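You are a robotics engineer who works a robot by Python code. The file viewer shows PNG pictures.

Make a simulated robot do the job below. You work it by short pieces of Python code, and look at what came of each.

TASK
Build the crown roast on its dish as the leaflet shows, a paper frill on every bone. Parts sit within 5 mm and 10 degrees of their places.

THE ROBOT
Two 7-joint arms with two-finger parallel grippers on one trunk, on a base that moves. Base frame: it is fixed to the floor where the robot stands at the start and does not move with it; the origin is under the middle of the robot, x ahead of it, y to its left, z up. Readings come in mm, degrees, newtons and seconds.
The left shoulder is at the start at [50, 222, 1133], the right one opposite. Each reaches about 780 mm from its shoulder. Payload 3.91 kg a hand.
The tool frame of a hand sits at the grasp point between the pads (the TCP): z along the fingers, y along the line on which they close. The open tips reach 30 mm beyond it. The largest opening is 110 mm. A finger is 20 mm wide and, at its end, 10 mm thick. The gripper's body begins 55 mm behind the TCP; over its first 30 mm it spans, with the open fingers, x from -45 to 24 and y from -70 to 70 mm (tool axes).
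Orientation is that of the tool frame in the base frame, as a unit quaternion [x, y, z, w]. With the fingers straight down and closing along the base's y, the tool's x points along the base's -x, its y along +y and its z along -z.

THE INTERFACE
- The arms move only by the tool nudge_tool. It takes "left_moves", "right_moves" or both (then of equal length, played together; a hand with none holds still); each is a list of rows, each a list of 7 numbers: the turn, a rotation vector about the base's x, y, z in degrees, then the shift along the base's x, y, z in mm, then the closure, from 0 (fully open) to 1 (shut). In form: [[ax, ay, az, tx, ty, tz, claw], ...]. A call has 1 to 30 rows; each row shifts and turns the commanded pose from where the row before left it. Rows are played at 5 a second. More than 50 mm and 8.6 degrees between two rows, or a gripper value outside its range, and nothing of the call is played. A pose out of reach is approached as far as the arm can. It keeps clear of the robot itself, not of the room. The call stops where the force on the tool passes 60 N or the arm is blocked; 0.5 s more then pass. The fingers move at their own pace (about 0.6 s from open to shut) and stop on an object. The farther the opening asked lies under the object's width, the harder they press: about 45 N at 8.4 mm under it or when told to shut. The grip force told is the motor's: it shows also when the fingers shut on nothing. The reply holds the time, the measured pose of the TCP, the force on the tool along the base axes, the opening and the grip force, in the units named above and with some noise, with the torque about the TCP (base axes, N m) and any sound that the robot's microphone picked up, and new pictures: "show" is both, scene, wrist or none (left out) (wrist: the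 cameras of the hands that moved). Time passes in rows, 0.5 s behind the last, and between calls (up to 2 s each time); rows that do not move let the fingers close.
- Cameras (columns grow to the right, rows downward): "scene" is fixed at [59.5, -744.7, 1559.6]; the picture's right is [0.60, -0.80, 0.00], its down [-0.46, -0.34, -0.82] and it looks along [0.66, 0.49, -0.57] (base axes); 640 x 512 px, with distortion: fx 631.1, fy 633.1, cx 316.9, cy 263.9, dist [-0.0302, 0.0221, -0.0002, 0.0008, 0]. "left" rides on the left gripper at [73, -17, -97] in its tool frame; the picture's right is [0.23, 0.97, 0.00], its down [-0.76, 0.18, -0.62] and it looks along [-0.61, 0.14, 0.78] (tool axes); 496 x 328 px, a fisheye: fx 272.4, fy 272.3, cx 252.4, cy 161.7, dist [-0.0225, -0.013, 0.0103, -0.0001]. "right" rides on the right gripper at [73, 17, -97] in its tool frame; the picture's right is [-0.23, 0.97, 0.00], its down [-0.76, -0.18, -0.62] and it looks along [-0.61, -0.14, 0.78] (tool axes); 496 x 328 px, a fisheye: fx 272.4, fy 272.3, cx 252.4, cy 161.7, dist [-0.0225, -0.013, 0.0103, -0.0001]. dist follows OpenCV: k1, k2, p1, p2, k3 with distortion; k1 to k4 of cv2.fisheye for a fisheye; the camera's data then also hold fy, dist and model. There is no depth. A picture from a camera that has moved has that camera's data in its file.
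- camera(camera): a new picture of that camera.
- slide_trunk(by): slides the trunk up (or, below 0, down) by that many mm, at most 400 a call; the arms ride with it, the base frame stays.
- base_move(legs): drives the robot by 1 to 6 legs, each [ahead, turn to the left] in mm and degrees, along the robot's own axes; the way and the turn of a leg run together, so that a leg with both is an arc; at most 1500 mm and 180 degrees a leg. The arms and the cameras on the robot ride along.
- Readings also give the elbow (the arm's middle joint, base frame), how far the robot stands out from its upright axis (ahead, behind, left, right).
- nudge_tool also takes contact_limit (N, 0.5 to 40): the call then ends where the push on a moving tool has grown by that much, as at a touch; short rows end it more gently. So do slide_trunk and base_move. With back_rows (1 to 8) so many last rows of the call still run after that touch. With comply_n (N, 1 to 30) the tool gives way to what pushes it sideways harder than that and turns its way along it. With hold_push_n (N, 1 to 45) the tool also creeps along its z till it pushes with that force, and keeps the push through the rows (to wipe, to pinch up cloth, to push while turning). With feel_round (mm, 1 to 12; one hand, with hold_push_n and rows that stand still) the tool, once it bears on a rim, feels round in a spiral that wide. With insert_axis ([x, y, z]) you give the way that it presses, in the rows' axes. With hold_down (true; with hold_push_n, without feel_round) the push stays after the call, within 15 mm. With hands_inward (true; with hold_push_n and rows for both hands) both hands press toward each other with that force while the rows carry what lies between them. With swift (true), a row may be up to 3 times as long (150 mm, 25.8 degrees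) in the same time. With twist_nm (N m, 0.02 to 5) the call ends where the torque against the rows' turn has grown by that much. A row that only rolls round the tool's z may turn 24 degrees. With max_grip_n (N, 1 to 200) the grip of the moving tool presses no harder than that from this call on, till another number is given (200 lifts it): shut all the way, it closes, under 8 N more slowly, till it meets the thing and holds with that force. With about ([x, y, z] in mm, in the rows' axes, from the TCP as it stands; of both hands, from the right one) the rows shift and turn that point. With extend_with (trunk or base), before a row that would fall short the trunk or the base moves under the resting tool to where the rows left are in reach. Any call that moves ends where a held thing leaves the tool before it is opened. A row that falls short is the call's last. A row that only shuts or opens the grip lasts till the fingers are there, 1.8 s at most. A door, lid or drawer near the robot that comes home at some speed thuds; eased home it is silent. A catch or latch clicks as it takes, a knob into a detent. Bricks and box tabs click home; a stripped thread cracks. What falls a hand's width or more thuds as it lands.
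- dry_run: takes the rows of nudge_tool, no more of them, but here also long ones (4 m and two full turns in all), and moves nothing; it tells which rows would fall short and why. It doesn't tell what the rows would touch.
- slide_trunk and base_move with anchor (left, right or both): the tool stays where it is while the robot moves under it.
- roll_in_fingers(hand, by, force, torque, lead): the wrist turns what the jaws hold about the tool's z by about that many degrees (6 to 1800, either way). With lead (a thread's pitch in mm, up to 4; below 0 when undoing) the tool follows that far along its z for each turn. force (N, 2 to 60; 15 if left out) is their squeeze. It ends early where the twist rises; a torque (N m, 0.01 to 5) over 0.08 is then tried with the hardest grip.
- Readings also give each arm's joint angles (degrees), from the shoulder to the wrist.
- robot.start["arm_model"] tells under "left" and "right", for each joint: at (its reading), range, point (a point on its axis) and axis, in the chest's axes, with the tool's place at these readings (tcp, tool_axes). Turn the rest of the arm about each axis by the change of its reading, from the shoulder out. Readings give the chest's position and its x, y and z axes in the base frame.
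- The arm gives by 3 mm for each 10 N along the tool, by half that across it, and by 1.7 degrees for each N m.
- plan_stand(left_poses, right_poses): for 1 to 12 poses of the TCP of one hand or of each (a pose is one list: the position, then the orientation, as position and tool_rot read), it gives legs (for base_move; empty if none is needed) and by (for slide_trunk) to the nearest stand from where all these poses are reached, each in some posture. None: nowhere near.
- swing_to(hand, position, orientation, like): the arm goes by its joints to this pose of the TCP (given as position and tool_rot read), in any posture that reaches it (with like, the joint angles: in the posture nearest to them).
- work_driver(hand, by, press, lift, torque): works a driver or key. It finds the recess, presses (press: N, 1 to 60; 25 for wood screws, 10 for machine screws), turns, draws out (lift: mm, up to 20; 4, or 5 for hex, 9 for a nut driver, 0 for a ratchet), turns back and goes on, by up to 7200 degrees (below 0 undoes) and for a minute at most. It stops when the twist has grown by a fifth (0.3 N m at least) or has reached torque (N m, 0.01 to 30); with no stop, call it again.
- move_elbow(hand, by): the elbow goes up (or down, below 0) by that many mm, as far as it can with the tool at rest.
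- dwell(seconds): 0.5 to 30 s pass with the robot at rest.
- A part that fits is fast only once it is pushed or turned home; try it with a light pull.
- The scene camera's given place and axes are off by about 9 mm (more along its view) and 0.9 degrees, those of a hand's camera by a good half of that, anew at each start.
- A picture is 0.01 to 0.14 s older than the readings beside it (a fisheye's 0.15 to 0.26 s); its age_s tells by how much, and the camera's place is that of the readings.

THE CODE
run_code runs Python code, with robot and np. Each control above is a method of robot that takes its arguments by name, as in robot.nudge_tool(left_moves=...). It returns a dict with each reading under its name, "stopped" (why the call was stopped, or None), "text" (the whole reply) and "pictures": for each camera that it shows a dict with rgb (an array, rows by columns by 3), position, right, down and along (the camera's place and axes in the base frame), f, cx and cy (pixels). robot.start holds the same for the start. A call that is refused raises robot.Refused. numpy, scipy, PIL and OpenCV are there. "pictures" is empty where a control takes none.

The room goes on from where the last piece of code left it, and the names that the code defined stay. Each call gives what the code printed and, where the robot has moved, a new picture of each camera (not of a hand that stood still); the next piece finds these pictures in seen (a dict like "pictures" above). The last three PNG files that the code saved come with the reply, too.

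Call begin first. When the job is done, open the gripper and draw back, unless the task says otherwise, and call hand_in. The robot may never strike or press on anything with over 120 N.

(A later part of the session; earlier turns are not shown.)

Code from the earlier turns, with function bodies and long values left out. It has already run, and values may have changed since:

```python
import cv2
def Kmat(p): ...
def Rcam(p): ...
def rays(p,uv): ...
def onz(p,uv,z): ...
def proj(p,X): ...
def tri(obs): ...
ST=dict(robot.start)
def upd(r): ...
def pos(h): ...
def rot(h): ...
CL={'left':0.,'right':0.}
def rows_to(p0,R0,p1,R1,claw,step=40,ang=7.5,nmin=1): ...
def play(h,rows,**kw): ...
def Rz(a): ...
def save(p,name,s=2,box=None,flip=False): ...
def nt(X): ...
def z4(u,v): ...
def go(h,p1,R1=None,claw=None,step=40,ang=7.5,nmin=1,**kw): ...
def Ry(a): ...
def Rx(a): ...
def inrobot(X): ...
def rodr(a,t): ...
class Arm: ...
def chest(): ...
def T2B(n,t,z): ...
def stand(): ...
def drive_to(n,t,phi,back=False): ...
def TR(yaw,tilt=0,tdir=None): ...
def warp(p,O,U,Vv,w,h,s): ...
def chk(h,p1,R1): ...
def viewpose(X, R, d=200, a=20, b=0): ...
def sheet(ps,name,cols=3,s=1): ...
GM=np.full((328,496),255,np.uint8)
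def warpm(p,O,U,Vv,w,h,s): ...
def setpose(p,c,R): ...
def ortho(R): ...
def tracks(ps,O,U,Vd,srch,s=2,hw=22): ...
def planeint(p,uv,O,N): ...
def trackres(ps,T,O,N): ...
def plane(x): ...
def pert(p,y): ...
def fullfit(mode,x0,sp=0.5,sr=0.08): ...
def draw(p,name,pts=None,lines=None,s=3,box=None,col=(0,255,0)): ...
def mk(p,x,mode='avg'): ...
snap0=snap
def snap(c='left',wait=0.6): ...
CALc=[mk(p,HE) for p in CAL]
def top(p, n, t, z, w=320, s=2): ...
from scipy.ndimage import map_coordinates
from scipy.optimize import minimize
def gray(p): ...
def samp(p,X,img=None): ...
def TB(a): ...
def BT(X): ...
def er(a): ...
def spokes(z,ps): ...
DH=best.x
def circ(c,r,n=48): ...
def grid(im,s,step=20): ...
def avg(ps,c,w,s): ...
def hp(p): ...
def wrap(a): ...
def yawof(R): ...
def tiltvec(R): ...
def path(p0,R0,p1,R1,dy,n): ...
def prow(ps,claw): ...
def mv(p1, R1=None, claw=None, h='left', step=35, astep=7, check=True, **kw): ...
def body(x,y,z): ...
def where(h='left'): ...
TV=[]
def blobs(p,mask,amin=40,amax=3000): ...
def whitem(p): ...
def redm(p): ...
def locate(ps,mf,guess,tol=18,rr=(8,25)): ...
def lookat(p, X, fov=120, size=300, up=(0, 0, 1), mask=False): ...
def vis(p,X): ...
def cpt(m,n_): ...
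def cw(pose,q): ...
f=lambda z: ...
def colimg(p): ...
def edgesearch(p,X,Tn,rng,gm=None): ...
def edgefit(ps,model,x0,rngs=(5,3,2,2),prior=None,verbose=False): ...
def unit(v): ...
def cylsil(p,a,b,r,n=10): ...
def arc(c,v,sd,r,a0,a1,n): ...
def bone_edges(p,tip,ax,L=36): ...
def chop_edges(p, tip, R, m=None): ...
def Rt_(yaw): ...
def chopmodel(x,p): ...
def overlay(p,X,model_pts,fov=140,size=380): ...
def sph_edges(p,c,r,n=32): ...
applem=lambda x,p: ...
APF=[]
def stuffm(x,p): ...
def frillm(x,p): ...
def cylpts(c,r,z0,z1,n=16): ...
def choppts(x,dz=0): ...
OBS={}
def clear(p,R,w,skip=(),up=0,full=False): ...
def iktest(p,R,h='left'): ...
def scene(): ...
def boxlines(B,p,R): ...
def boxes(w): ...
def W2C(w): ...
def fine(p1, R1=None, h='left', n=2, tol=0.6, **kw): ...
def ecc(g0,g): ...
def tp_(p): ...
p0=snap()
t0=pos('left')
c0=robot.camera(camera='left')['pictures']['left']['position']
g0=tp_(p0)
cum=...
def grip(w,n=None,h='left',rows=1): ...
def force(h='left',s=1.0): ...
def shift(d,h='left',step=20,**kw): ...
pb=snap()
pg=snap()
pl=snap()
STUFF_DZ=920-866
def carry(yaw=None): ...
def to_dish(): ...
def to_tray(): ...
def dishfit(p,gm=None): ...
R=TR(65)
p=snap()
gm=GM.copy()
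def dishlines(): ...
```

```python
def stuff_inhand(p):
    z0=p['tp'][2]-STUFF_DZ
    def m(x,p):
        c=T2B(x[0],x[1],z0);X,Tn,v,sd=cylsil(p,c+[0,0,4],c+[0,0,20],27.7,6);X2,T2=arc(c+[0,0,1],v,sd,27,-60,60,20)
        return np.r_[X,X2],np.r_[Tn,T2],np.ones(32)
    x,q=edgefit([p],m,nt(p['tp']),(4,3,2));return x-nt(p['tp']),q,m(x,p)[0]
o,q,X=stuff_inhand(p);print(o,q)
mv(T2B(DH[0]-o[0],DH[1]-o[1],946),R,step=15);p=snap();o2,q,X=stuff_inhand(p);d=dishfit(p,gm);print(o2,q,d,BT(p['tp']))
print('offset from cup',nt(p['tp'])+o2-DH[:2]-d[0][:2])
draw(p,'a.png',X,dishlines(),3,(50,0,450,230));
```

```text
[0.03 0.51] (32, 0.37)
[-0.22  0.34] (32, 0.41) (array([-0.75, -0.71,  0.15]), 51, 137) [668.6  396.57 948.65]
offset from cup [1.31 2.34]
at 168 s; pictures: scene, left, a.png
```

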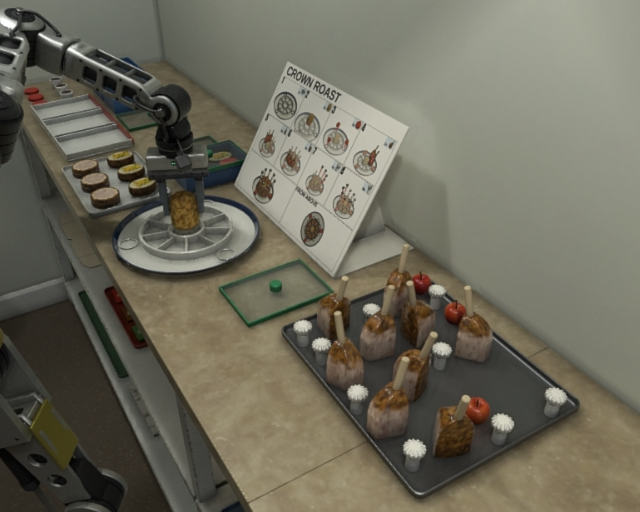

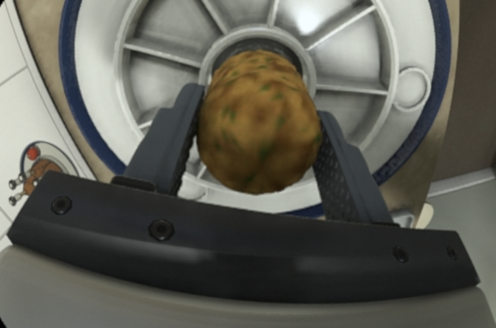

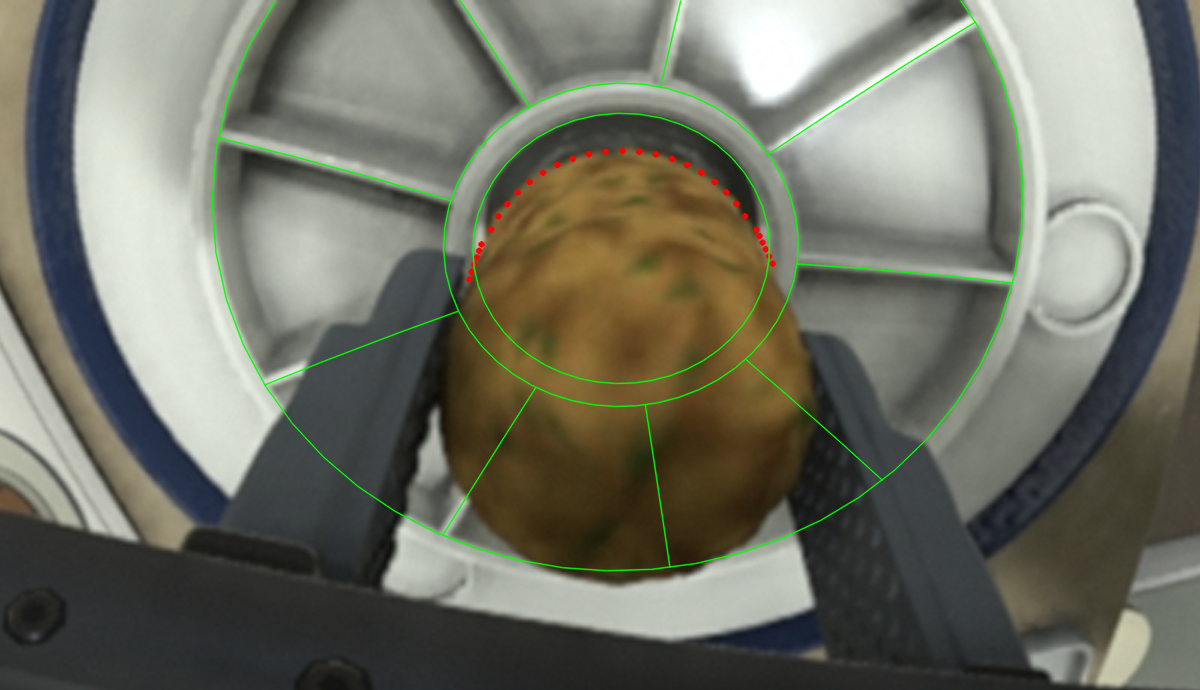

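```python
shift((-1.3,-2.2,-5));p=snap();o2,q,X=stuff_inhand(p);d=dishfit(p,gm);e=nt(p['tp'])+o2-DH[:2]-d[0][:2];print(e,d,BT(p['tp']))
if np.linalg.norm(e)>1: shift((-e[0],-e[1],0))
r=shift((0,0,-24),step=2,contact_limit=3);where();print(force());p=snap();print(BT(p['tp']))
draw(p,'a.png',None,dishlines(),3,(50,0,450,230));
```

```text
[-0.08 -0.21] (array([-1.18, -1.64,  0.09]), 52, 143) [666.52 393.32 942.76]
STOPPED: stopped in row 11 (left hand): the force on the tool changed by as much as was asked; the commanded pose now lies on the row's line, as far along as the tool got
left [666.39 392.94 925.  ] yaw 65.3 tilt 0.2 w 55.8 gf 9.5 F [0.1, 1.1, 0.5] q [59.0, 107.1, -84.6, 119.1, -94.1, 64.5, -66.5]
[ 0.32  0.55 -0.3 ]
[667.19 393.02 924.62]
at 173 s; pictures: scene, left, a.png
```

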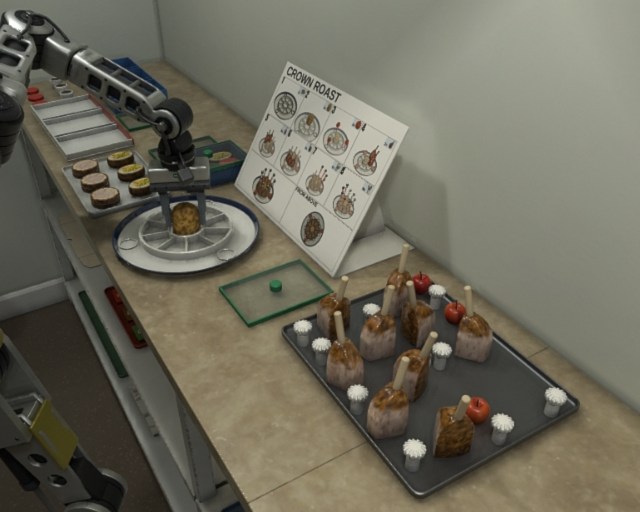

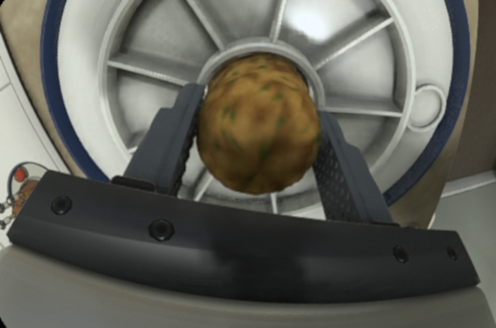

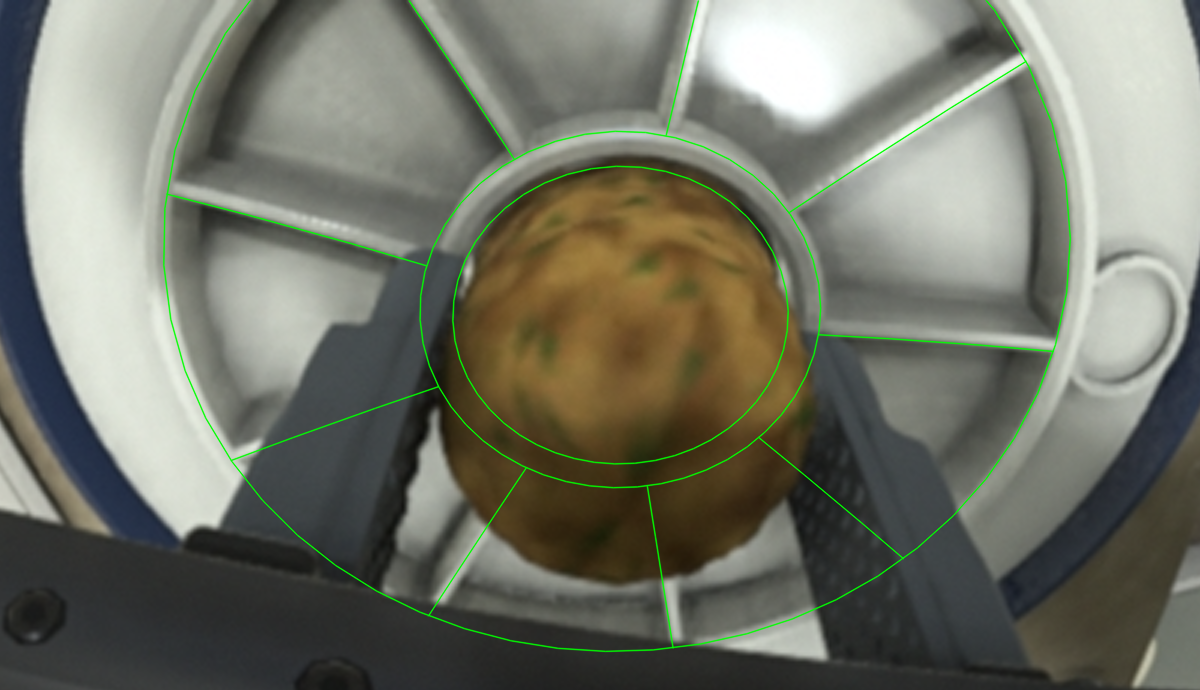

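```python
grip(72,rows=2);shift((0,0,75),step=15);p=snap();save(p,'a.png',2);print(dishfit(p,gm))
OBS['st']=TB(cylpts(DH,28,870,931,24))
carry(90);to_tray();where()
```

```text
(array([ 0.11, -0.57,  0.16]), 50, 117)
legs [[0.0, -54.735337202193065], [338.0458220615017, 0.0], [0.0, 29.656341091015747]] stand [ 189.26 -192.25  -60.57]
left [ 657.68 -353.85 1111.1 ] yaw 64.6 tilt 0.3 w 71.6 gf 0.0 F [0.0, 1.0, 0.2] q [72.9, 69.8, -51.0, 114.4, -85.7, 113.5, -11.3]
at 185 s; pictures: scene, right, left, a.png
```

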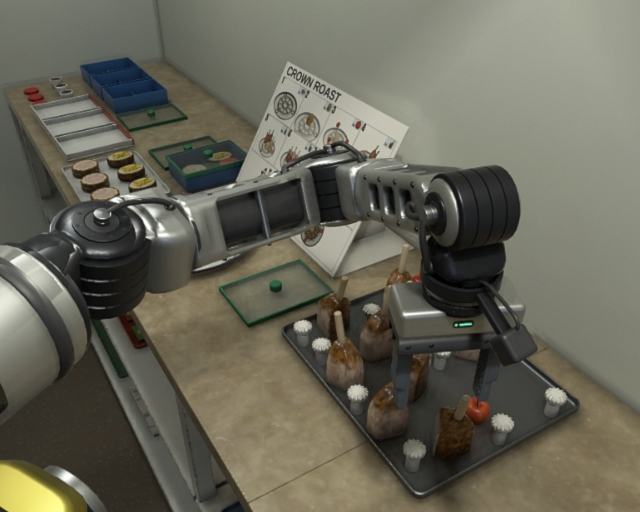

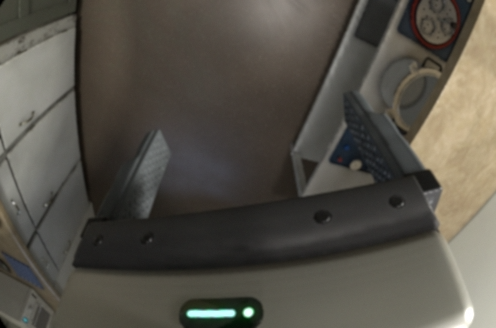

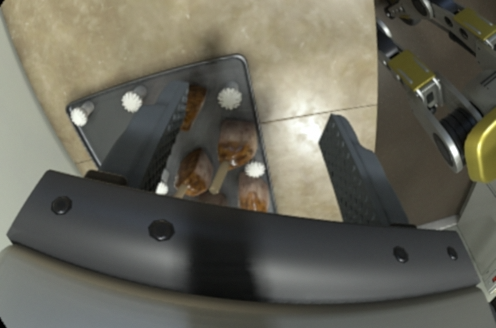

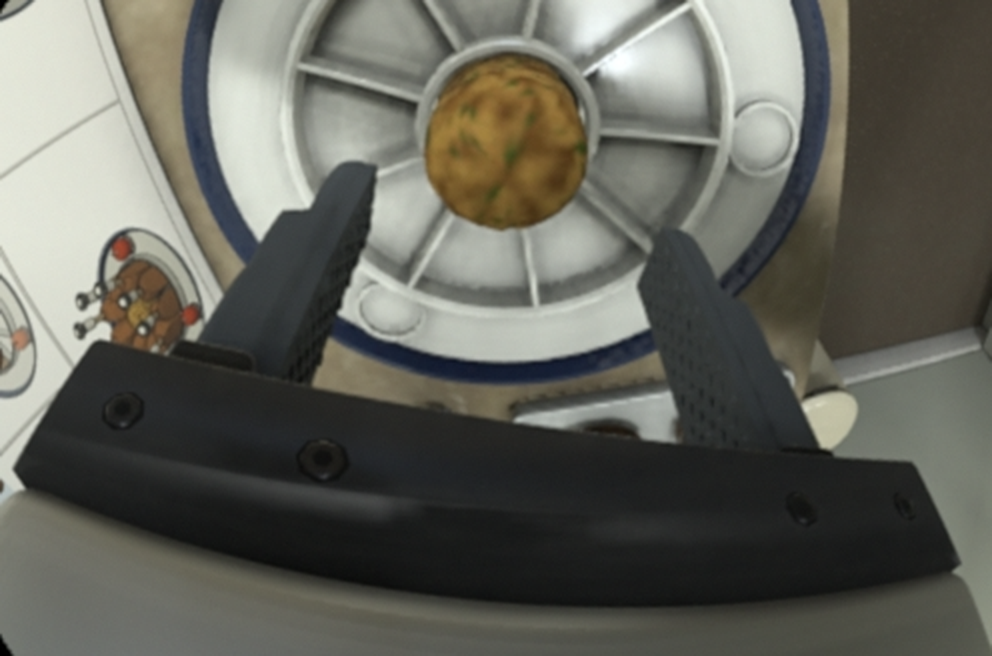

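```python
def fmask(w,extra=3):
    # mask of the picture's free part for a finger opening w
    m=np.full((328,496),255,np.uint8)
    cv2.fillPoly(m,[np.array([(0,328),(0,190),(45,165),(120,178),(240,198),(372,215),(462,226),(496,290),(496,328)])],0)
    cv2.fillPoly(m,[np.array([(0,0),(30,0),(0,40)])],0);m[:2]=0;m[:,:2]=0;m[:,-2:]=0
    p=CALc[0]
    for lo,hi in boxes(w)[:6]:
        c=np.array([[a,b,c_] for a in(lo[0],hi[0]) for b in(lo[1],hi[1]) for c_ in np.linspace(lo[2],hi[2],3)])
        cv2.fillConvexPoly(m,cv2.convexHull(np.round(proj(p,p['tp']+c@p['tR'].T)).astype(np.int32)),0)
    return cv2.erode(m,np.ones((extra,extra),np.uint8))
def snapg(wait=0.6):
    p=snap('left',wait);p['gm']=fmask(ST['left_gripper_width']);p['w']=ST['left_gripper_width'];return p
def hover_apple(i,yaw,w=46,tilt=0,td=0):
    x=APF[i];R=TR(yaw,tilt,td);g=TB(x[:3])-R.apply([0,0,22]);print(clear(g,R,w,('a%d'%i,),full=True))
    mv(g*[1,1,0]+[0,0,1060],R,claw=W2C(w));p1=snapg();mv(g+[0,0,60],R,step=20,contact_limit=5);p2=snapg()
    for p in(p1,p2): print(edgefit([p],applem,x,(4,3,2),prior=[10,10,.05,.3]))
    x2,q=edgefit([p1,p2],applem,x,(4,3,2),prior=[10,10,.05,.3]);print(x,x2,q)
    sheet([overlay(p,TB(x2[:3]),applem(x2,p)[0],130,600) for p in(p1,p2)],'a.png',2);where()
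    return x2,R
x,R=hover_apple(1,80,48)
```

```text
[('rim', (-2.9, 0)), ('D', (11.9, 4)), ('wall', (18.2, 6))]
(array([947.06, -92.07, 882.13,  17.35]), (32, 0.21))
(array([945.95, -92.18, 882.13,  17.6 ]), (32, 0.33))
[945.33 -93.59 882.13  17.38] [946.16 -92.14 882.13  17.6 ] (64, 0.42)
left [945.82 -92.95 963.4 ] yaw 80.1 tilt 0.3 w 47.6 gf 0.1 F [0.5, 0.5, -0.2] q [48.3, 89.9, -61.5, 53.7, -82.1, 79.1, -76.4]
at 194 s; pictures: scene, left, a.png
```

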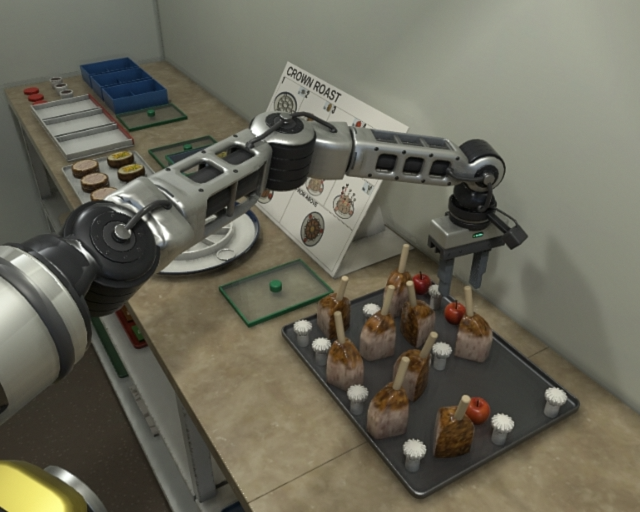

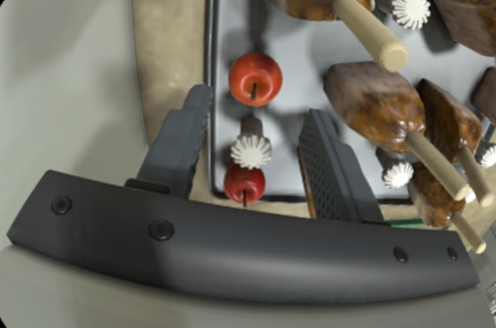

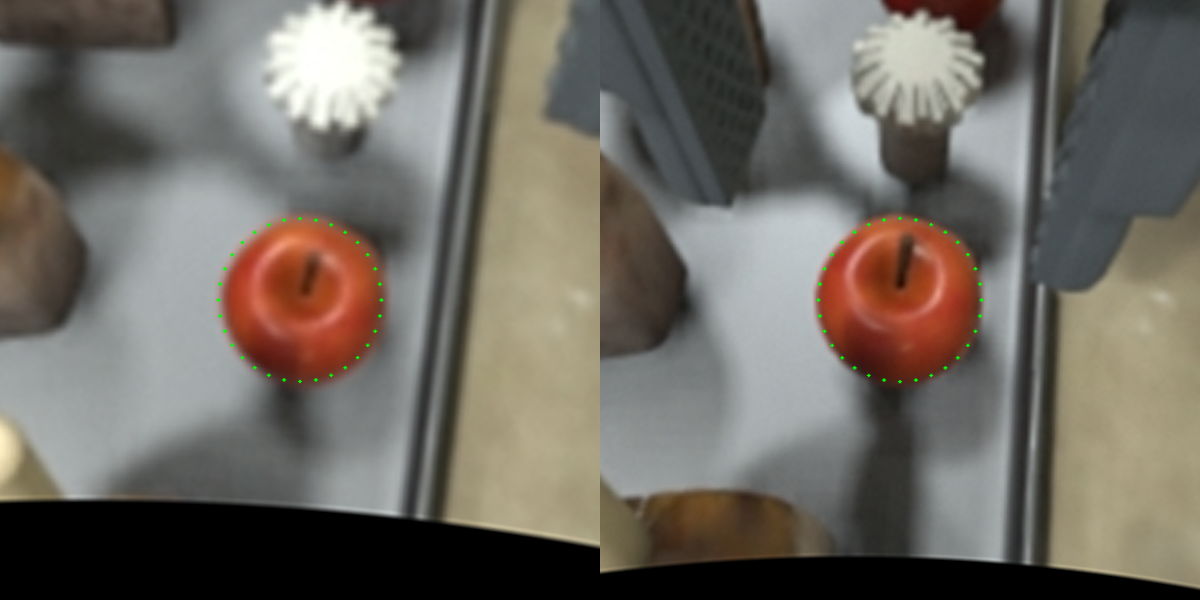

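```python
ims=[]
for z in(866,870,874,878):
    row=[]
    for k in(0,1,4,7,11):
        p=TV[k];im=warp(p,T2B(960,-300,z),T2B(0,-1,0),T2B(-1,0,0),60,30,6) if k!=1 else warp(TV[2],T2B(960,-300,z),T2B(0,-1,0),T2B(-1,0,0),60,30,6)
        im=warp(p,T2B(900,-310,z),T2B(0,-1,0),T2B(-1,0,0),50,25,7);row.append(im)
    ims.append(np.vstack(row))
sheet(ims,'a.png',4)
ps=scene();draw(ps,'b.png',None,[TB(np.array([(676,t,z) for t in np.linspace(-338,-200,5)]+[])) for z in(864,874)]+[TB(np.array([(n,-338,z) for n in np.linspace(676,976,5)])) for z in(864,874)],6,(370,400,560,512));
```

```text
at 194 s; pictures: a.png, b.png
```

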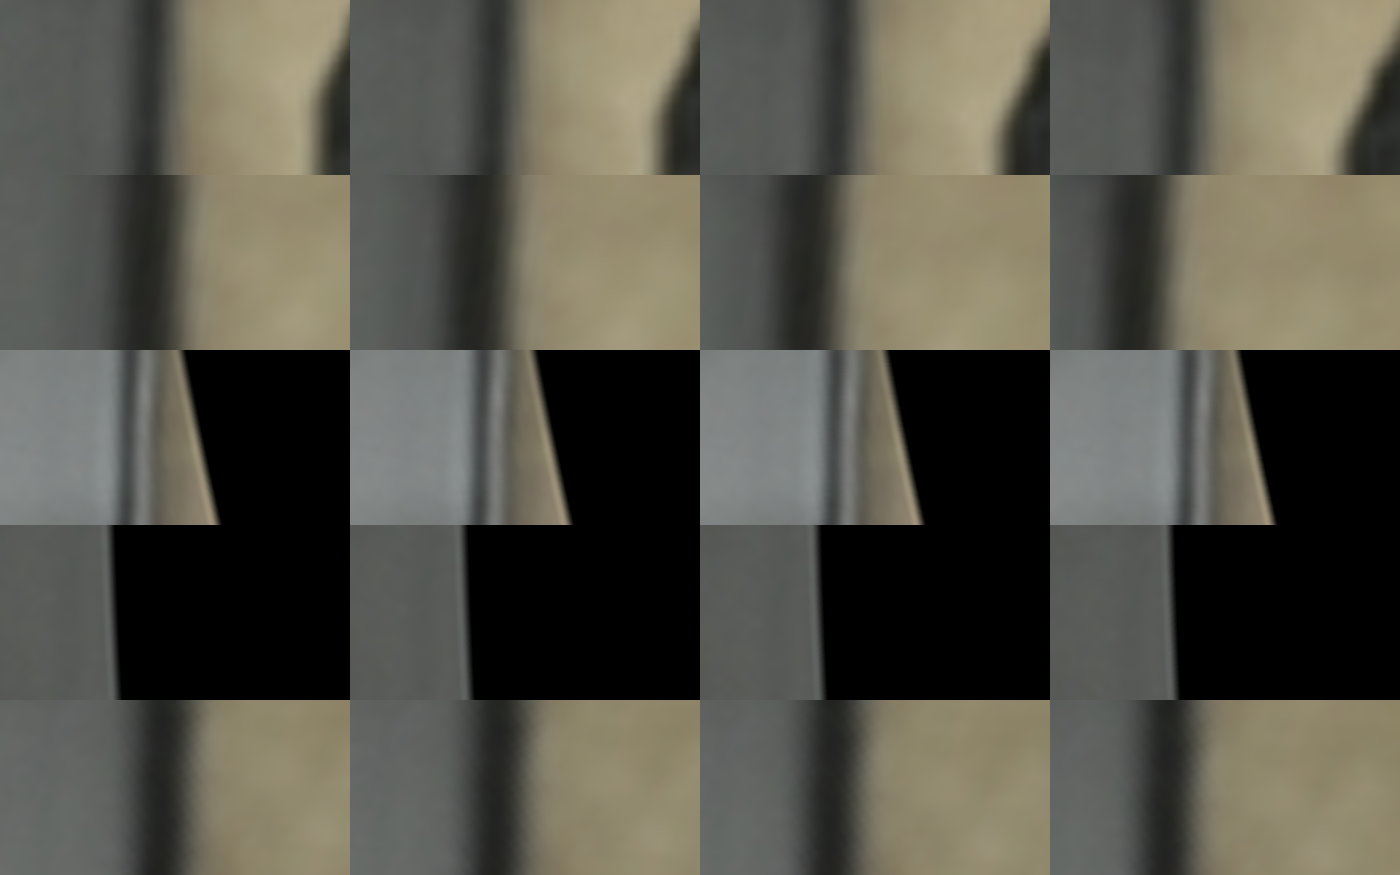

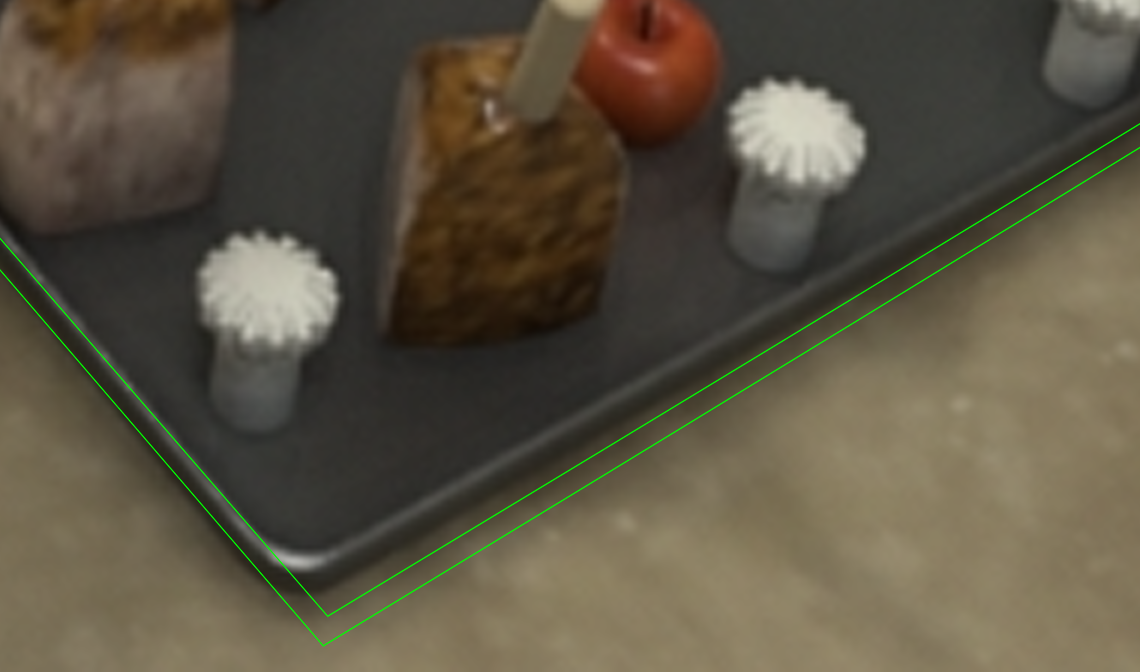

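```python
OBS['rim'][:,2]=872
def grab_apple(x,R,zt=906):
    g=TB(x[:3])-R.apply([0,0,1])*(zt-x[2])
    mv(g+[0,0,18],R,step=15,contact_limit=3);pb=snapg();xx,q=edgefit([pb],applem,x,(4,3,2),prior=[10,10,.05,.3]);e=xx[:3]-x[:3];print('seen',e,q,BT(pb['tp']-g))
    d=BT(g-pb['tp'])+e*[1,1,0];shift((d[0],d[1],0));r=shift((0,0,d[2]),step=6,contact_limit=3);where()
    if r['stopped']: return None
    pb=snapg();grip(0,9,rows=3);pg=snapg();where();zg=(pb['tp'][2]+pg['tp'][2])/2
    shift((0,0,20),step=7);pl=snapg();print(force(),zg);where();sheet([pb,pg,pl],'a.png',3,1.3);return zg
zg=grab_apple(x,R)
```

```text
seen [-0.37 -1.15  0.  ] (32, 0.34) [-1.35 -1.54 19.16]
left [946.51 -93.33 906.4 ] yaw 80.1 tilt 0.2 w 47.6 gf 0.0 F [0.6, -0.6, -0.5] q [43.2, 85.0, -64.7, 48.2, -78.0, 71.5, -79.2]
left [946.74 -93.66 906.5 ] yaw 79.7 tilt 0.1 w 35.1 gf 9.9 F [0.2, -0.3, 0.7] q [43.5, 84.6, -64.5, 47.6, -78.5, 72.1, -79.6]
[0.19 0.07 0.5 ] 906.2561567795801
left [945.8  -91.78 926.1 ] yaw 79.7 tilt 0.1 w 35.1 gf 9.3 F [0.2, 0.0, 0.5] q [44.7, 86.7, -63.5, 49.9, -79.6, 74.3, -78.6]
at 203 s; pictures: scene, left, a.png
```

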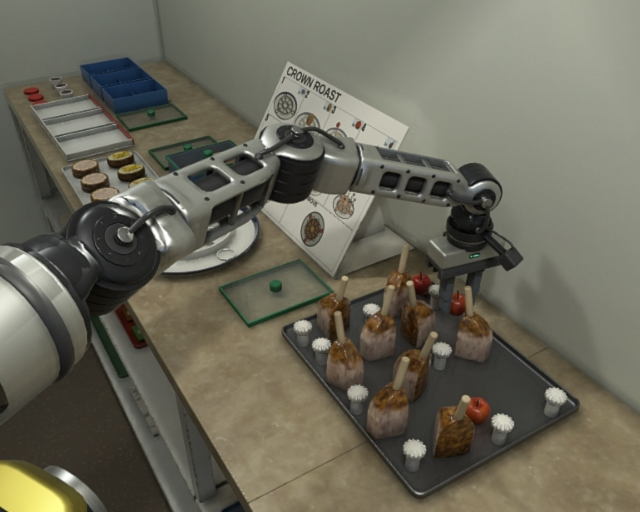

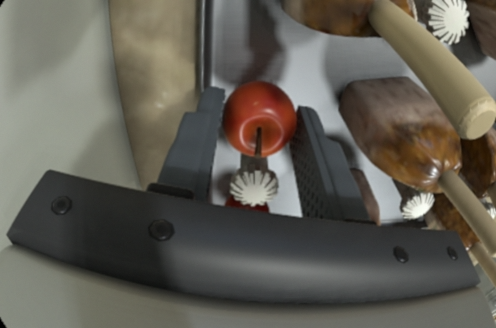

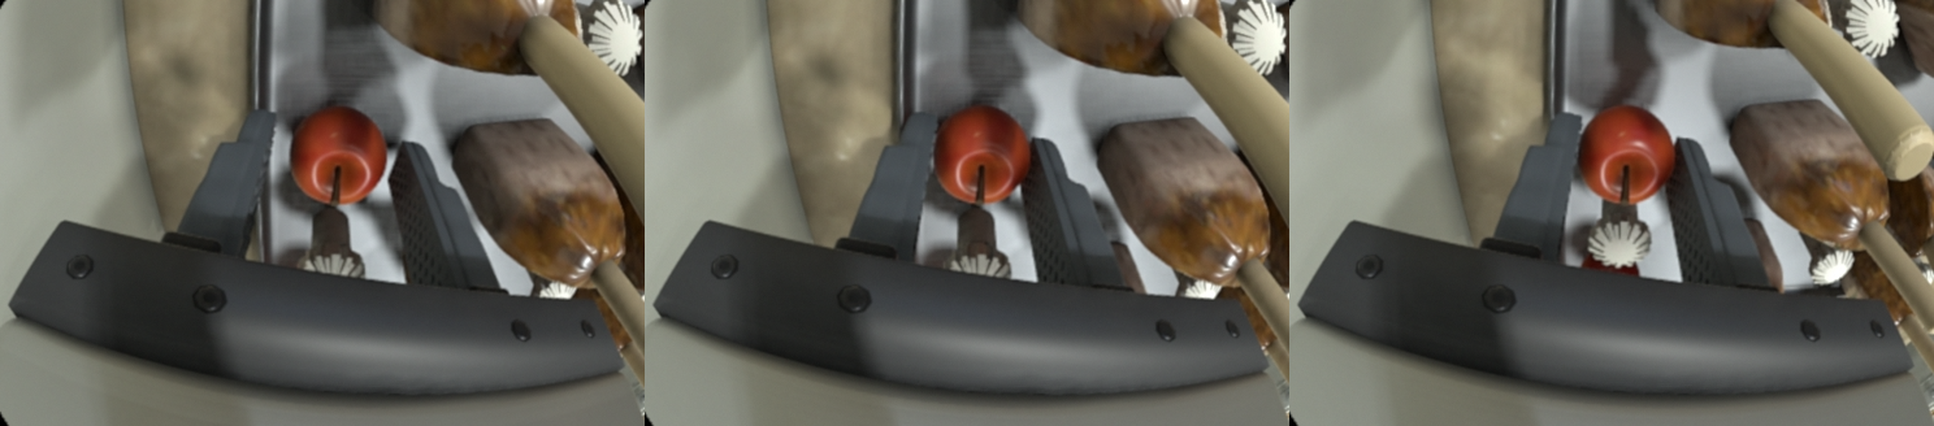

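```python
del OBS['a1']
def over_ring(a,yaw,zg,tilt=None):
    R=TR(yaw) if tilt is None else tilt;c=DH[:3]*[1,1,0]+114*er(a)+[-0.3,-0.5,0];dz=zg-882.3
    off=-R.apply([0,0,1])*dz
    mv(TB(c+[0,0,1000])+off,R);mv(TB(c+[0,0,887+22])+off,R,step=20);p=snapg()
    ac=BT(p['tp']-off);x,q=edgefit([p],applem,[*ac,17.7],(4,3,2),prior=[10,10,.05,.3])
    gm=p['gm'].copy();u=proj(p,TB(x[:3]))[0];cv2.circle(gm,(int(u[0]),int(u[1])),44,0,-1);d=dishfit(p,gm)
    e=x[:2]-(DH[:2]+114*er(a)[:2]+d[0][:2]);print('in hand',x[:3]-ac,q,'dish',d,'err',e,x[2])
    draw(p,'a.png',applem(x,p)[0],dishlines()+[TB(circ(DH[:3]*[1,1,0]+114*er(a)+[*d[0][:2],873.5],17))],3,(50,0,450,230));return e,x
shift((0,0,90),step=20);carry(60);to_dish();e,x=over_ring(47.5,47.5,zg)
```

```text
legs [[0.0, -30.640658377598925], [-341.43062798390486, 0.0], [0.0, 56.1835415847865]] stand [193.23 145.99 -34.49]
in hand [-0.39 -0.32  0.  ] (21, 0.33) dish (array([ 0.6 ,  0.01, -0.21]), 18, 106) err [-1.97 -2.02] 907.6445598559148
at 219 s; pictures: scene, right, left, a.png
```

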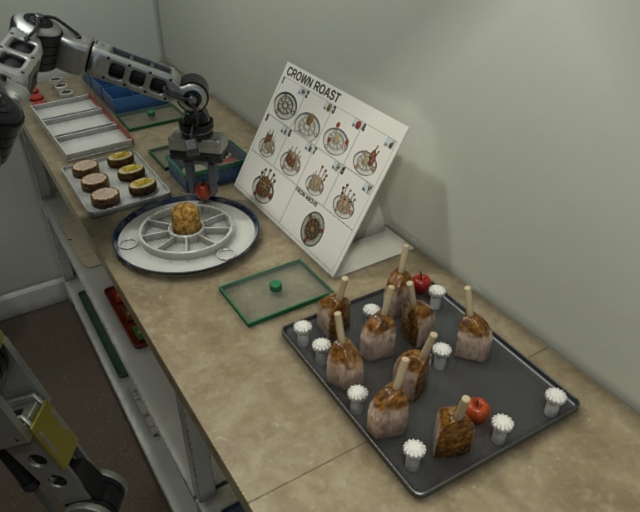

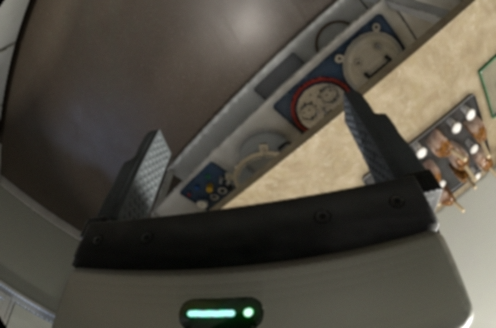

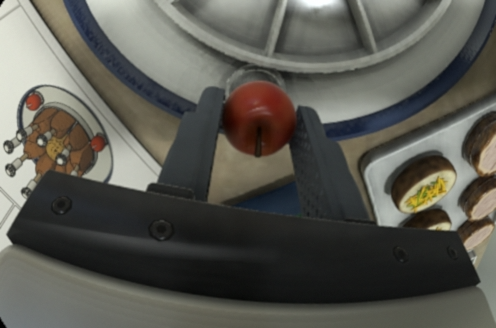

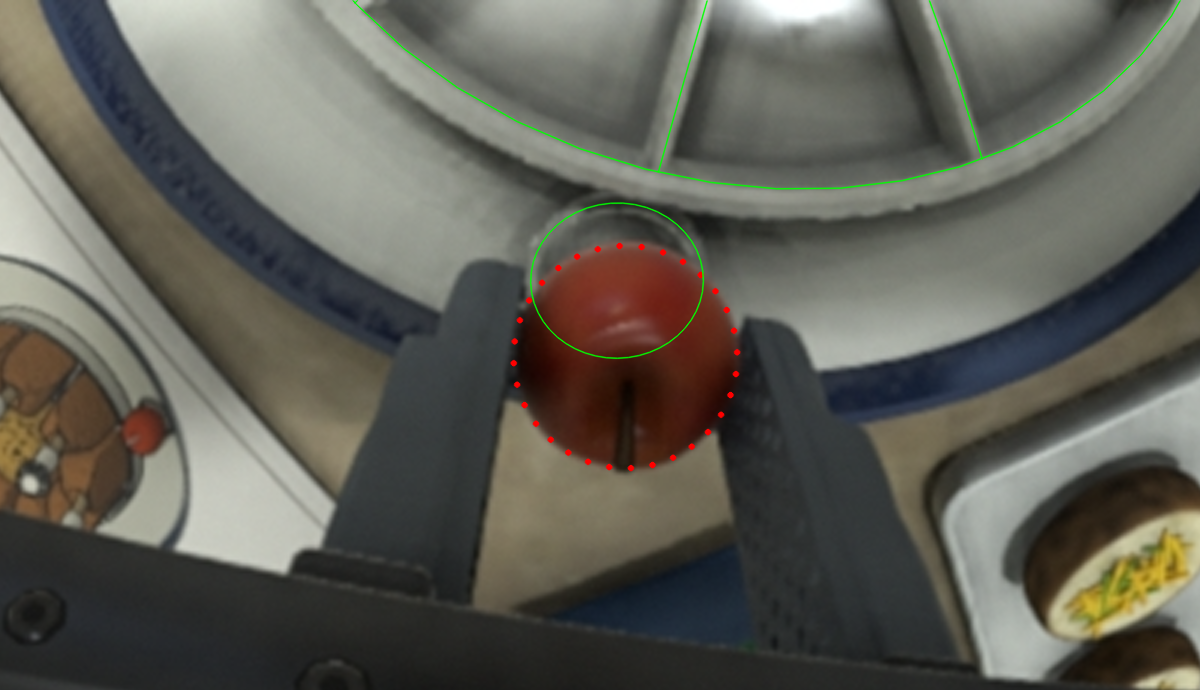

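```python
def set_apple(e,x,a):
    shift((-e[0],-e[1],0));shift((0,0,-(x[2]-893)),step=8,contact_limit=2.5)
    r=shift((0,0,-9),step=1,contact_limit=2);where();print(force());p1=snapg()
    return p1
def release_apple(a,p1):
    grip(46,rows=2);p2=snapg();shift((0,0,50),step=10);p3=snapg();shift((0,0,50));p4=snapg()
    c=DH[:3]*[1,1,0]+114*er(a);x,q=edgefit([p2,p3,p4],applem,[c[0],c[1],887,17.6],(4,3,2),prior=[10,10,.3,.3]);print(x,q,x[:2]-c[:2])
    sheet([p1,p2,p3],'a.png',3,1.3);OBS['apple%d'%a]=TB(cylpts(x,18,872,905))
p1=set_apple(np.array([-1.3,-1.5]),x,47.5);release_apple(47.5,p1)
```

```text
STOPPED: stopped in row 9 (left hand): the force on the tool changed by as much as was asked; the commanded pose now lies on the row's line, as far along as the tool got
left [746.7  477.43 909.  ] yaw 47.6 tilt 0.4 w 35.1 gf 9.9 F [-0.1, -0.8, 0.2] q [53.7, 101.6, -81.4, 91.7, -83.5, 63.1, -108.8]
[-0.47 -0.18  0.6 ]
[747.42 478.48 886.9   17.45] (83, 0.46) [ 2.58 -0.84]
at 230 s; pictures: scene, left, a.png
```

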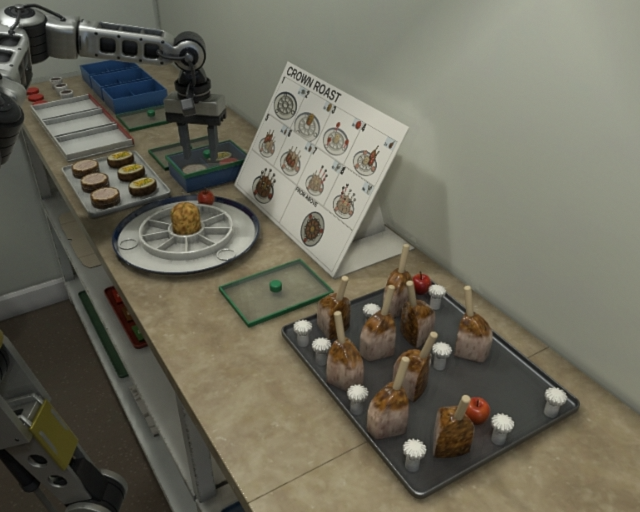

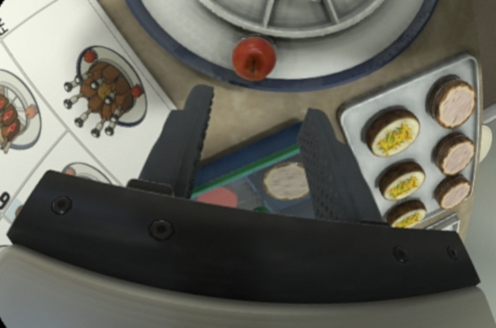

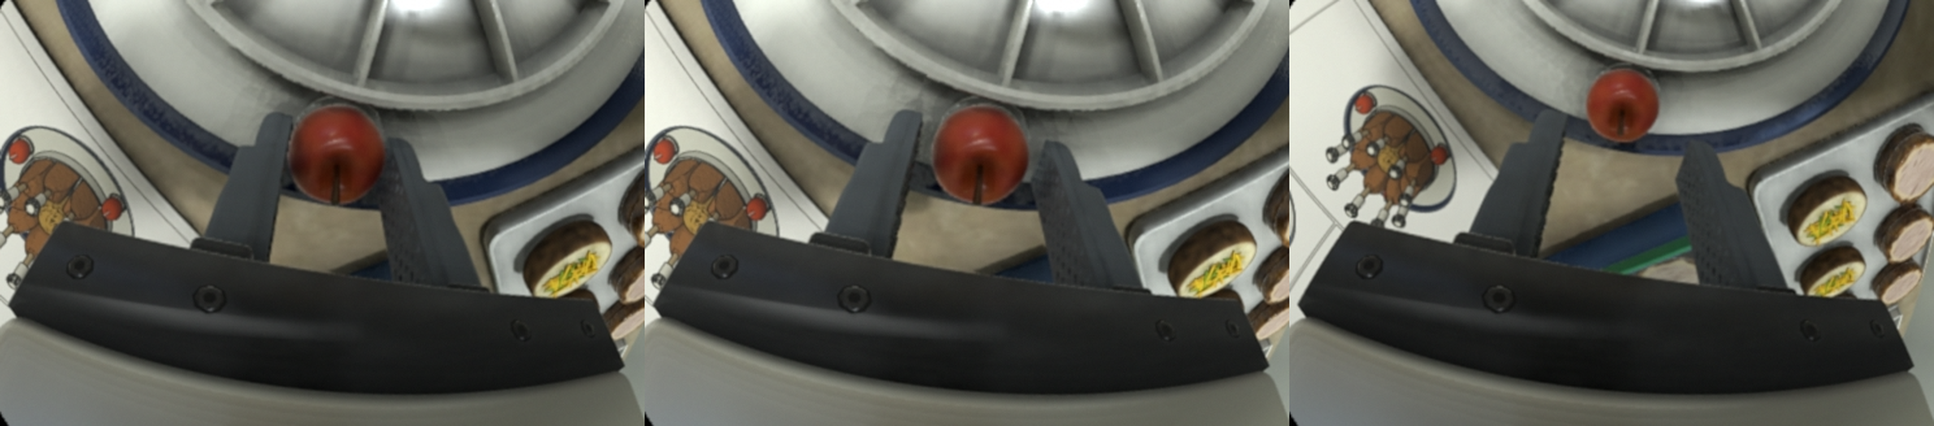

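```python
def objmask(p,keys=None):
    gm=p['gm'].copy()
    for k,Q in OBS.items():
        if k in('wall','leaf','rim') or np.linalg.norm(nt(Q.mean(0))-DH[:2])>170: continue
        cv2.fillConvexPoly(gm,cv2.convexHull(np.round(proj(p,Q)).astype(np.int32)),0)
    return cv2.erode(gm,np.ones((5,5),np.uint8))
def dishcorr(p,gm=None):
    d,n,sc=dishfit(p,objmask(p) if gm is None else gm);q=dict(p);q['position']=p['position']-TB([d[0],d[1],0]);q['tp']=p['tp']-TB([d[0],d[1],0]);return q,(d,n,sc)
c=DH[:3]*[1,1,0]+114*er(47.5);ps=[];ims=[]
for yaw,tilt,td in[(130,0,0),(215,0,0),(-20,10,-20)]:
    R=TR(yaw,tilt,td);mv(viewpose(TB(c-25*er(47.5)+[0,0,887]),R,230,24),R,claw=0);p=snapg();q,d=dishcorr(p);print(d);ps.append(q)
x,q=edgefit(ps,applem,[c[0],c[1],887,17.6],(4,3,2),prior=[10,10,3,.3]);print(x,q,x[:2]-c[:2])
sheet([overlay(p,TB(x[:3]),TB(circ(c+[0,0,873.5],18.5)),80,500) for p in ps],'a.png',3)
```

```text
(array([0.17, 0.67, 0.05]), 101, 104)
(array([ 0.54,  0.61, -0.13]), 86, 81)
(array([-0.42, -0.22,  0.17]), 59, 103)
[746.17 477.64 888.33  17.34] (96, 0.32) [ 1.33 -1.69]
at 246 s; pictures: scene, left, a.png
```

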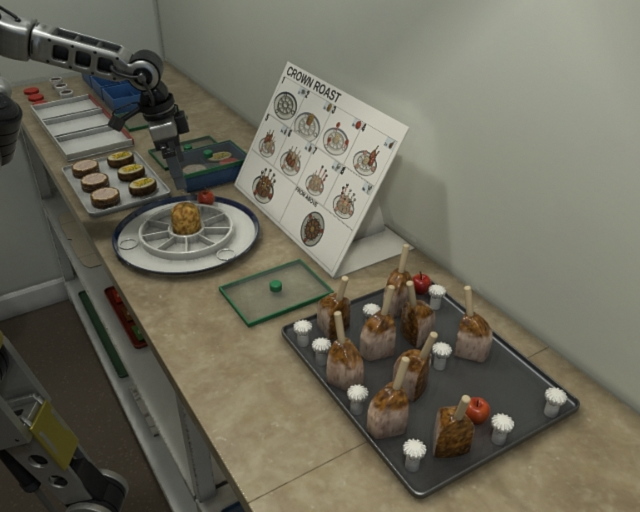

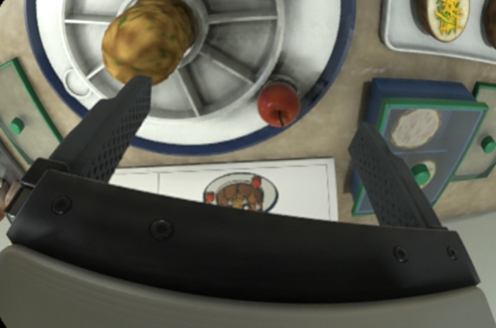

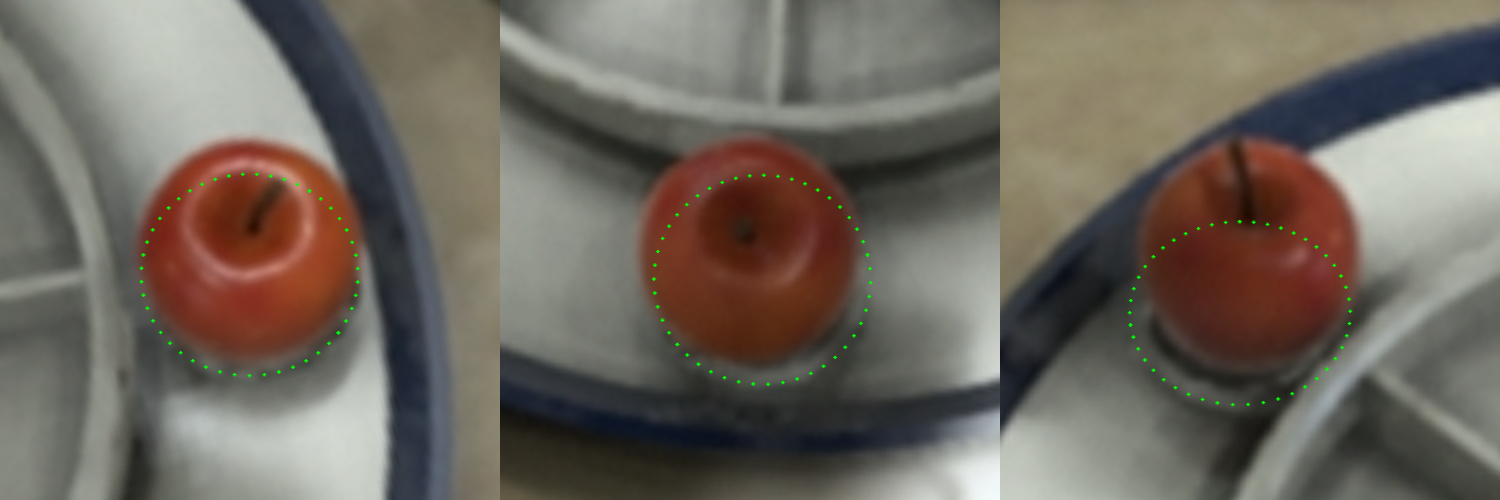

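```python
carry(100);to_tray()
for i in(0,2):
    x=APF[i];res=[]
    for yaw in range(0,360,5):
        for tilt,td in [(0,0)]+[(t,d) for t in(5,) for d in range(0,360,45)]:
            R=TR(yaw,tilt,td);p=TB(x[:3])-R.apply([0,0,24]);res.append((clear(p,R,45,('a%d'%i,'rim')),yaw,tilt,td))
    for tl in(0,5):
        b=sorted([r_ for r_ in res if r_[2]==tl],reverse=True)[:6];print(i,b,clear(TB(x[:3])-TR(*b[0][1:]).apply([0,0,24]),TR(*b[0][1:]),45,('a%d'%i,'rim'),full=True))
```

```text
legs [[0.0, -55.160585961113924], [337.2493885993799, 0.0], [0.0, 29.635083086481103]] stand [ 193.18 -196.3   -60.02]
0 [(4.4, 230, 0, 0), (4.4, 50, 0, 0), (4.3, 40, 0, 0), (4.3, 35, 0, 0), (2.2, 225, 0, 0), (2.2, 45, 0, 0)] [('B', (4.4, 6)), ('wall', (4.4, 9)), ('f3', (12.2, 4))]
0 [(7.1, 45, 5, 315), (7.0, 40, 5, 315), (5.2, 50, 5, 315), (4.7, 240, 5, 270), (4.7, 60, 5, 270), (4.2, 35, 5, 315)] [('B', (7.1, 6)), ('f3', (9.8, 1)), ('wall', (12.4, 9))]
2 [(8.0, 235, 0, 0), (8.0, 55, 0, 0), (7.6, 310, 0, 0), (7.6, 130, 0, 0), (6.5, 315, 0, 0), (6.5, 135, 0, 0)] [('I', (8.0, 1)), ('f7', (8.2, 4)), ('G', (14.2, 6))]
2 [(9.2, 235, 5, 180), (9.2, 55, 5, 180), (9.1, 310, 5, 225), (9.1, 130, 5, 225), (8.5, 235, 5, 315), (8.5, 55, 5, 315)] [('f7', (9.2, 4)), ('I', (9.4, 1)), ('G', (14.4, 6))]
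at 257 s; pictures: scene, right, left
```

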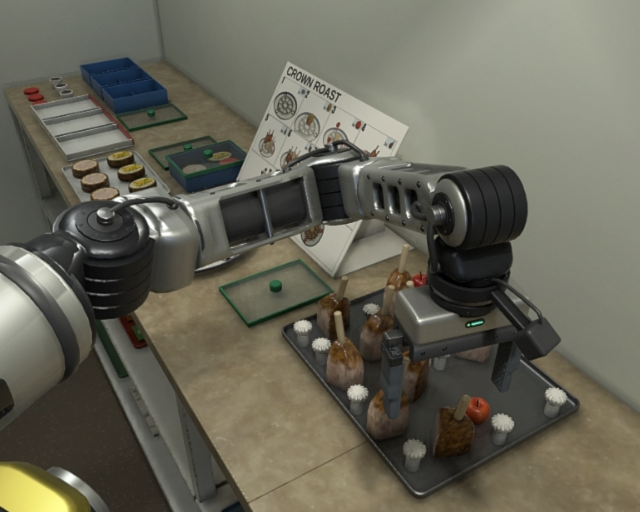

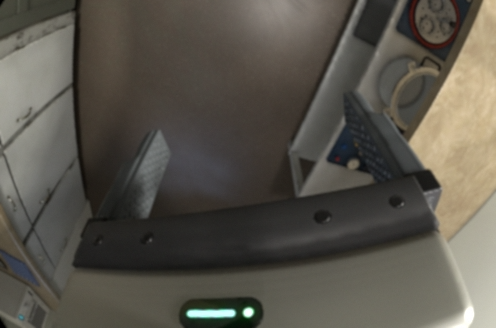

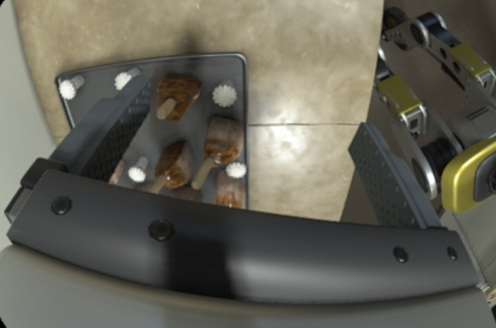

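```python
print([clear(TB(APF[2][:3])+[0,0,24+d],TR(55),45,('a2','rim')) for d in range(0,100,10)])
x,R=hover_apple(2,55,45)
```

```text
[8.0, 8.2, 9.2, 9.2, 11.9, 17.0, 21.9, 29.5, 37.2, 38.8]
[('I', (8.0, 4)), ('f7', (8.2, 1)), ('G', (14.2, 6))]
(array([ 826.51, -268.23,  882.5 ,   17.36]), (32, 0.15))
(array([ 826.61, -268.27,  882.5 ,   17.57]), (32, 0.21))
[ 826.53 -268.04  882.5    17.38] [ 826.58 -268.26  882.5    17.51] (64, 0.22)
left [ 828.2  -268.87  965.4 ] yaw 54.9 tilt 0.3 w 45.3 gf 0.1 F [-0.1, 0.1, -1.0] q [52.6, 84.6, -59.4, 89.9, -93.5, 83.1, -60.4]
at 266 s; pictures: scene, left, a.png
```

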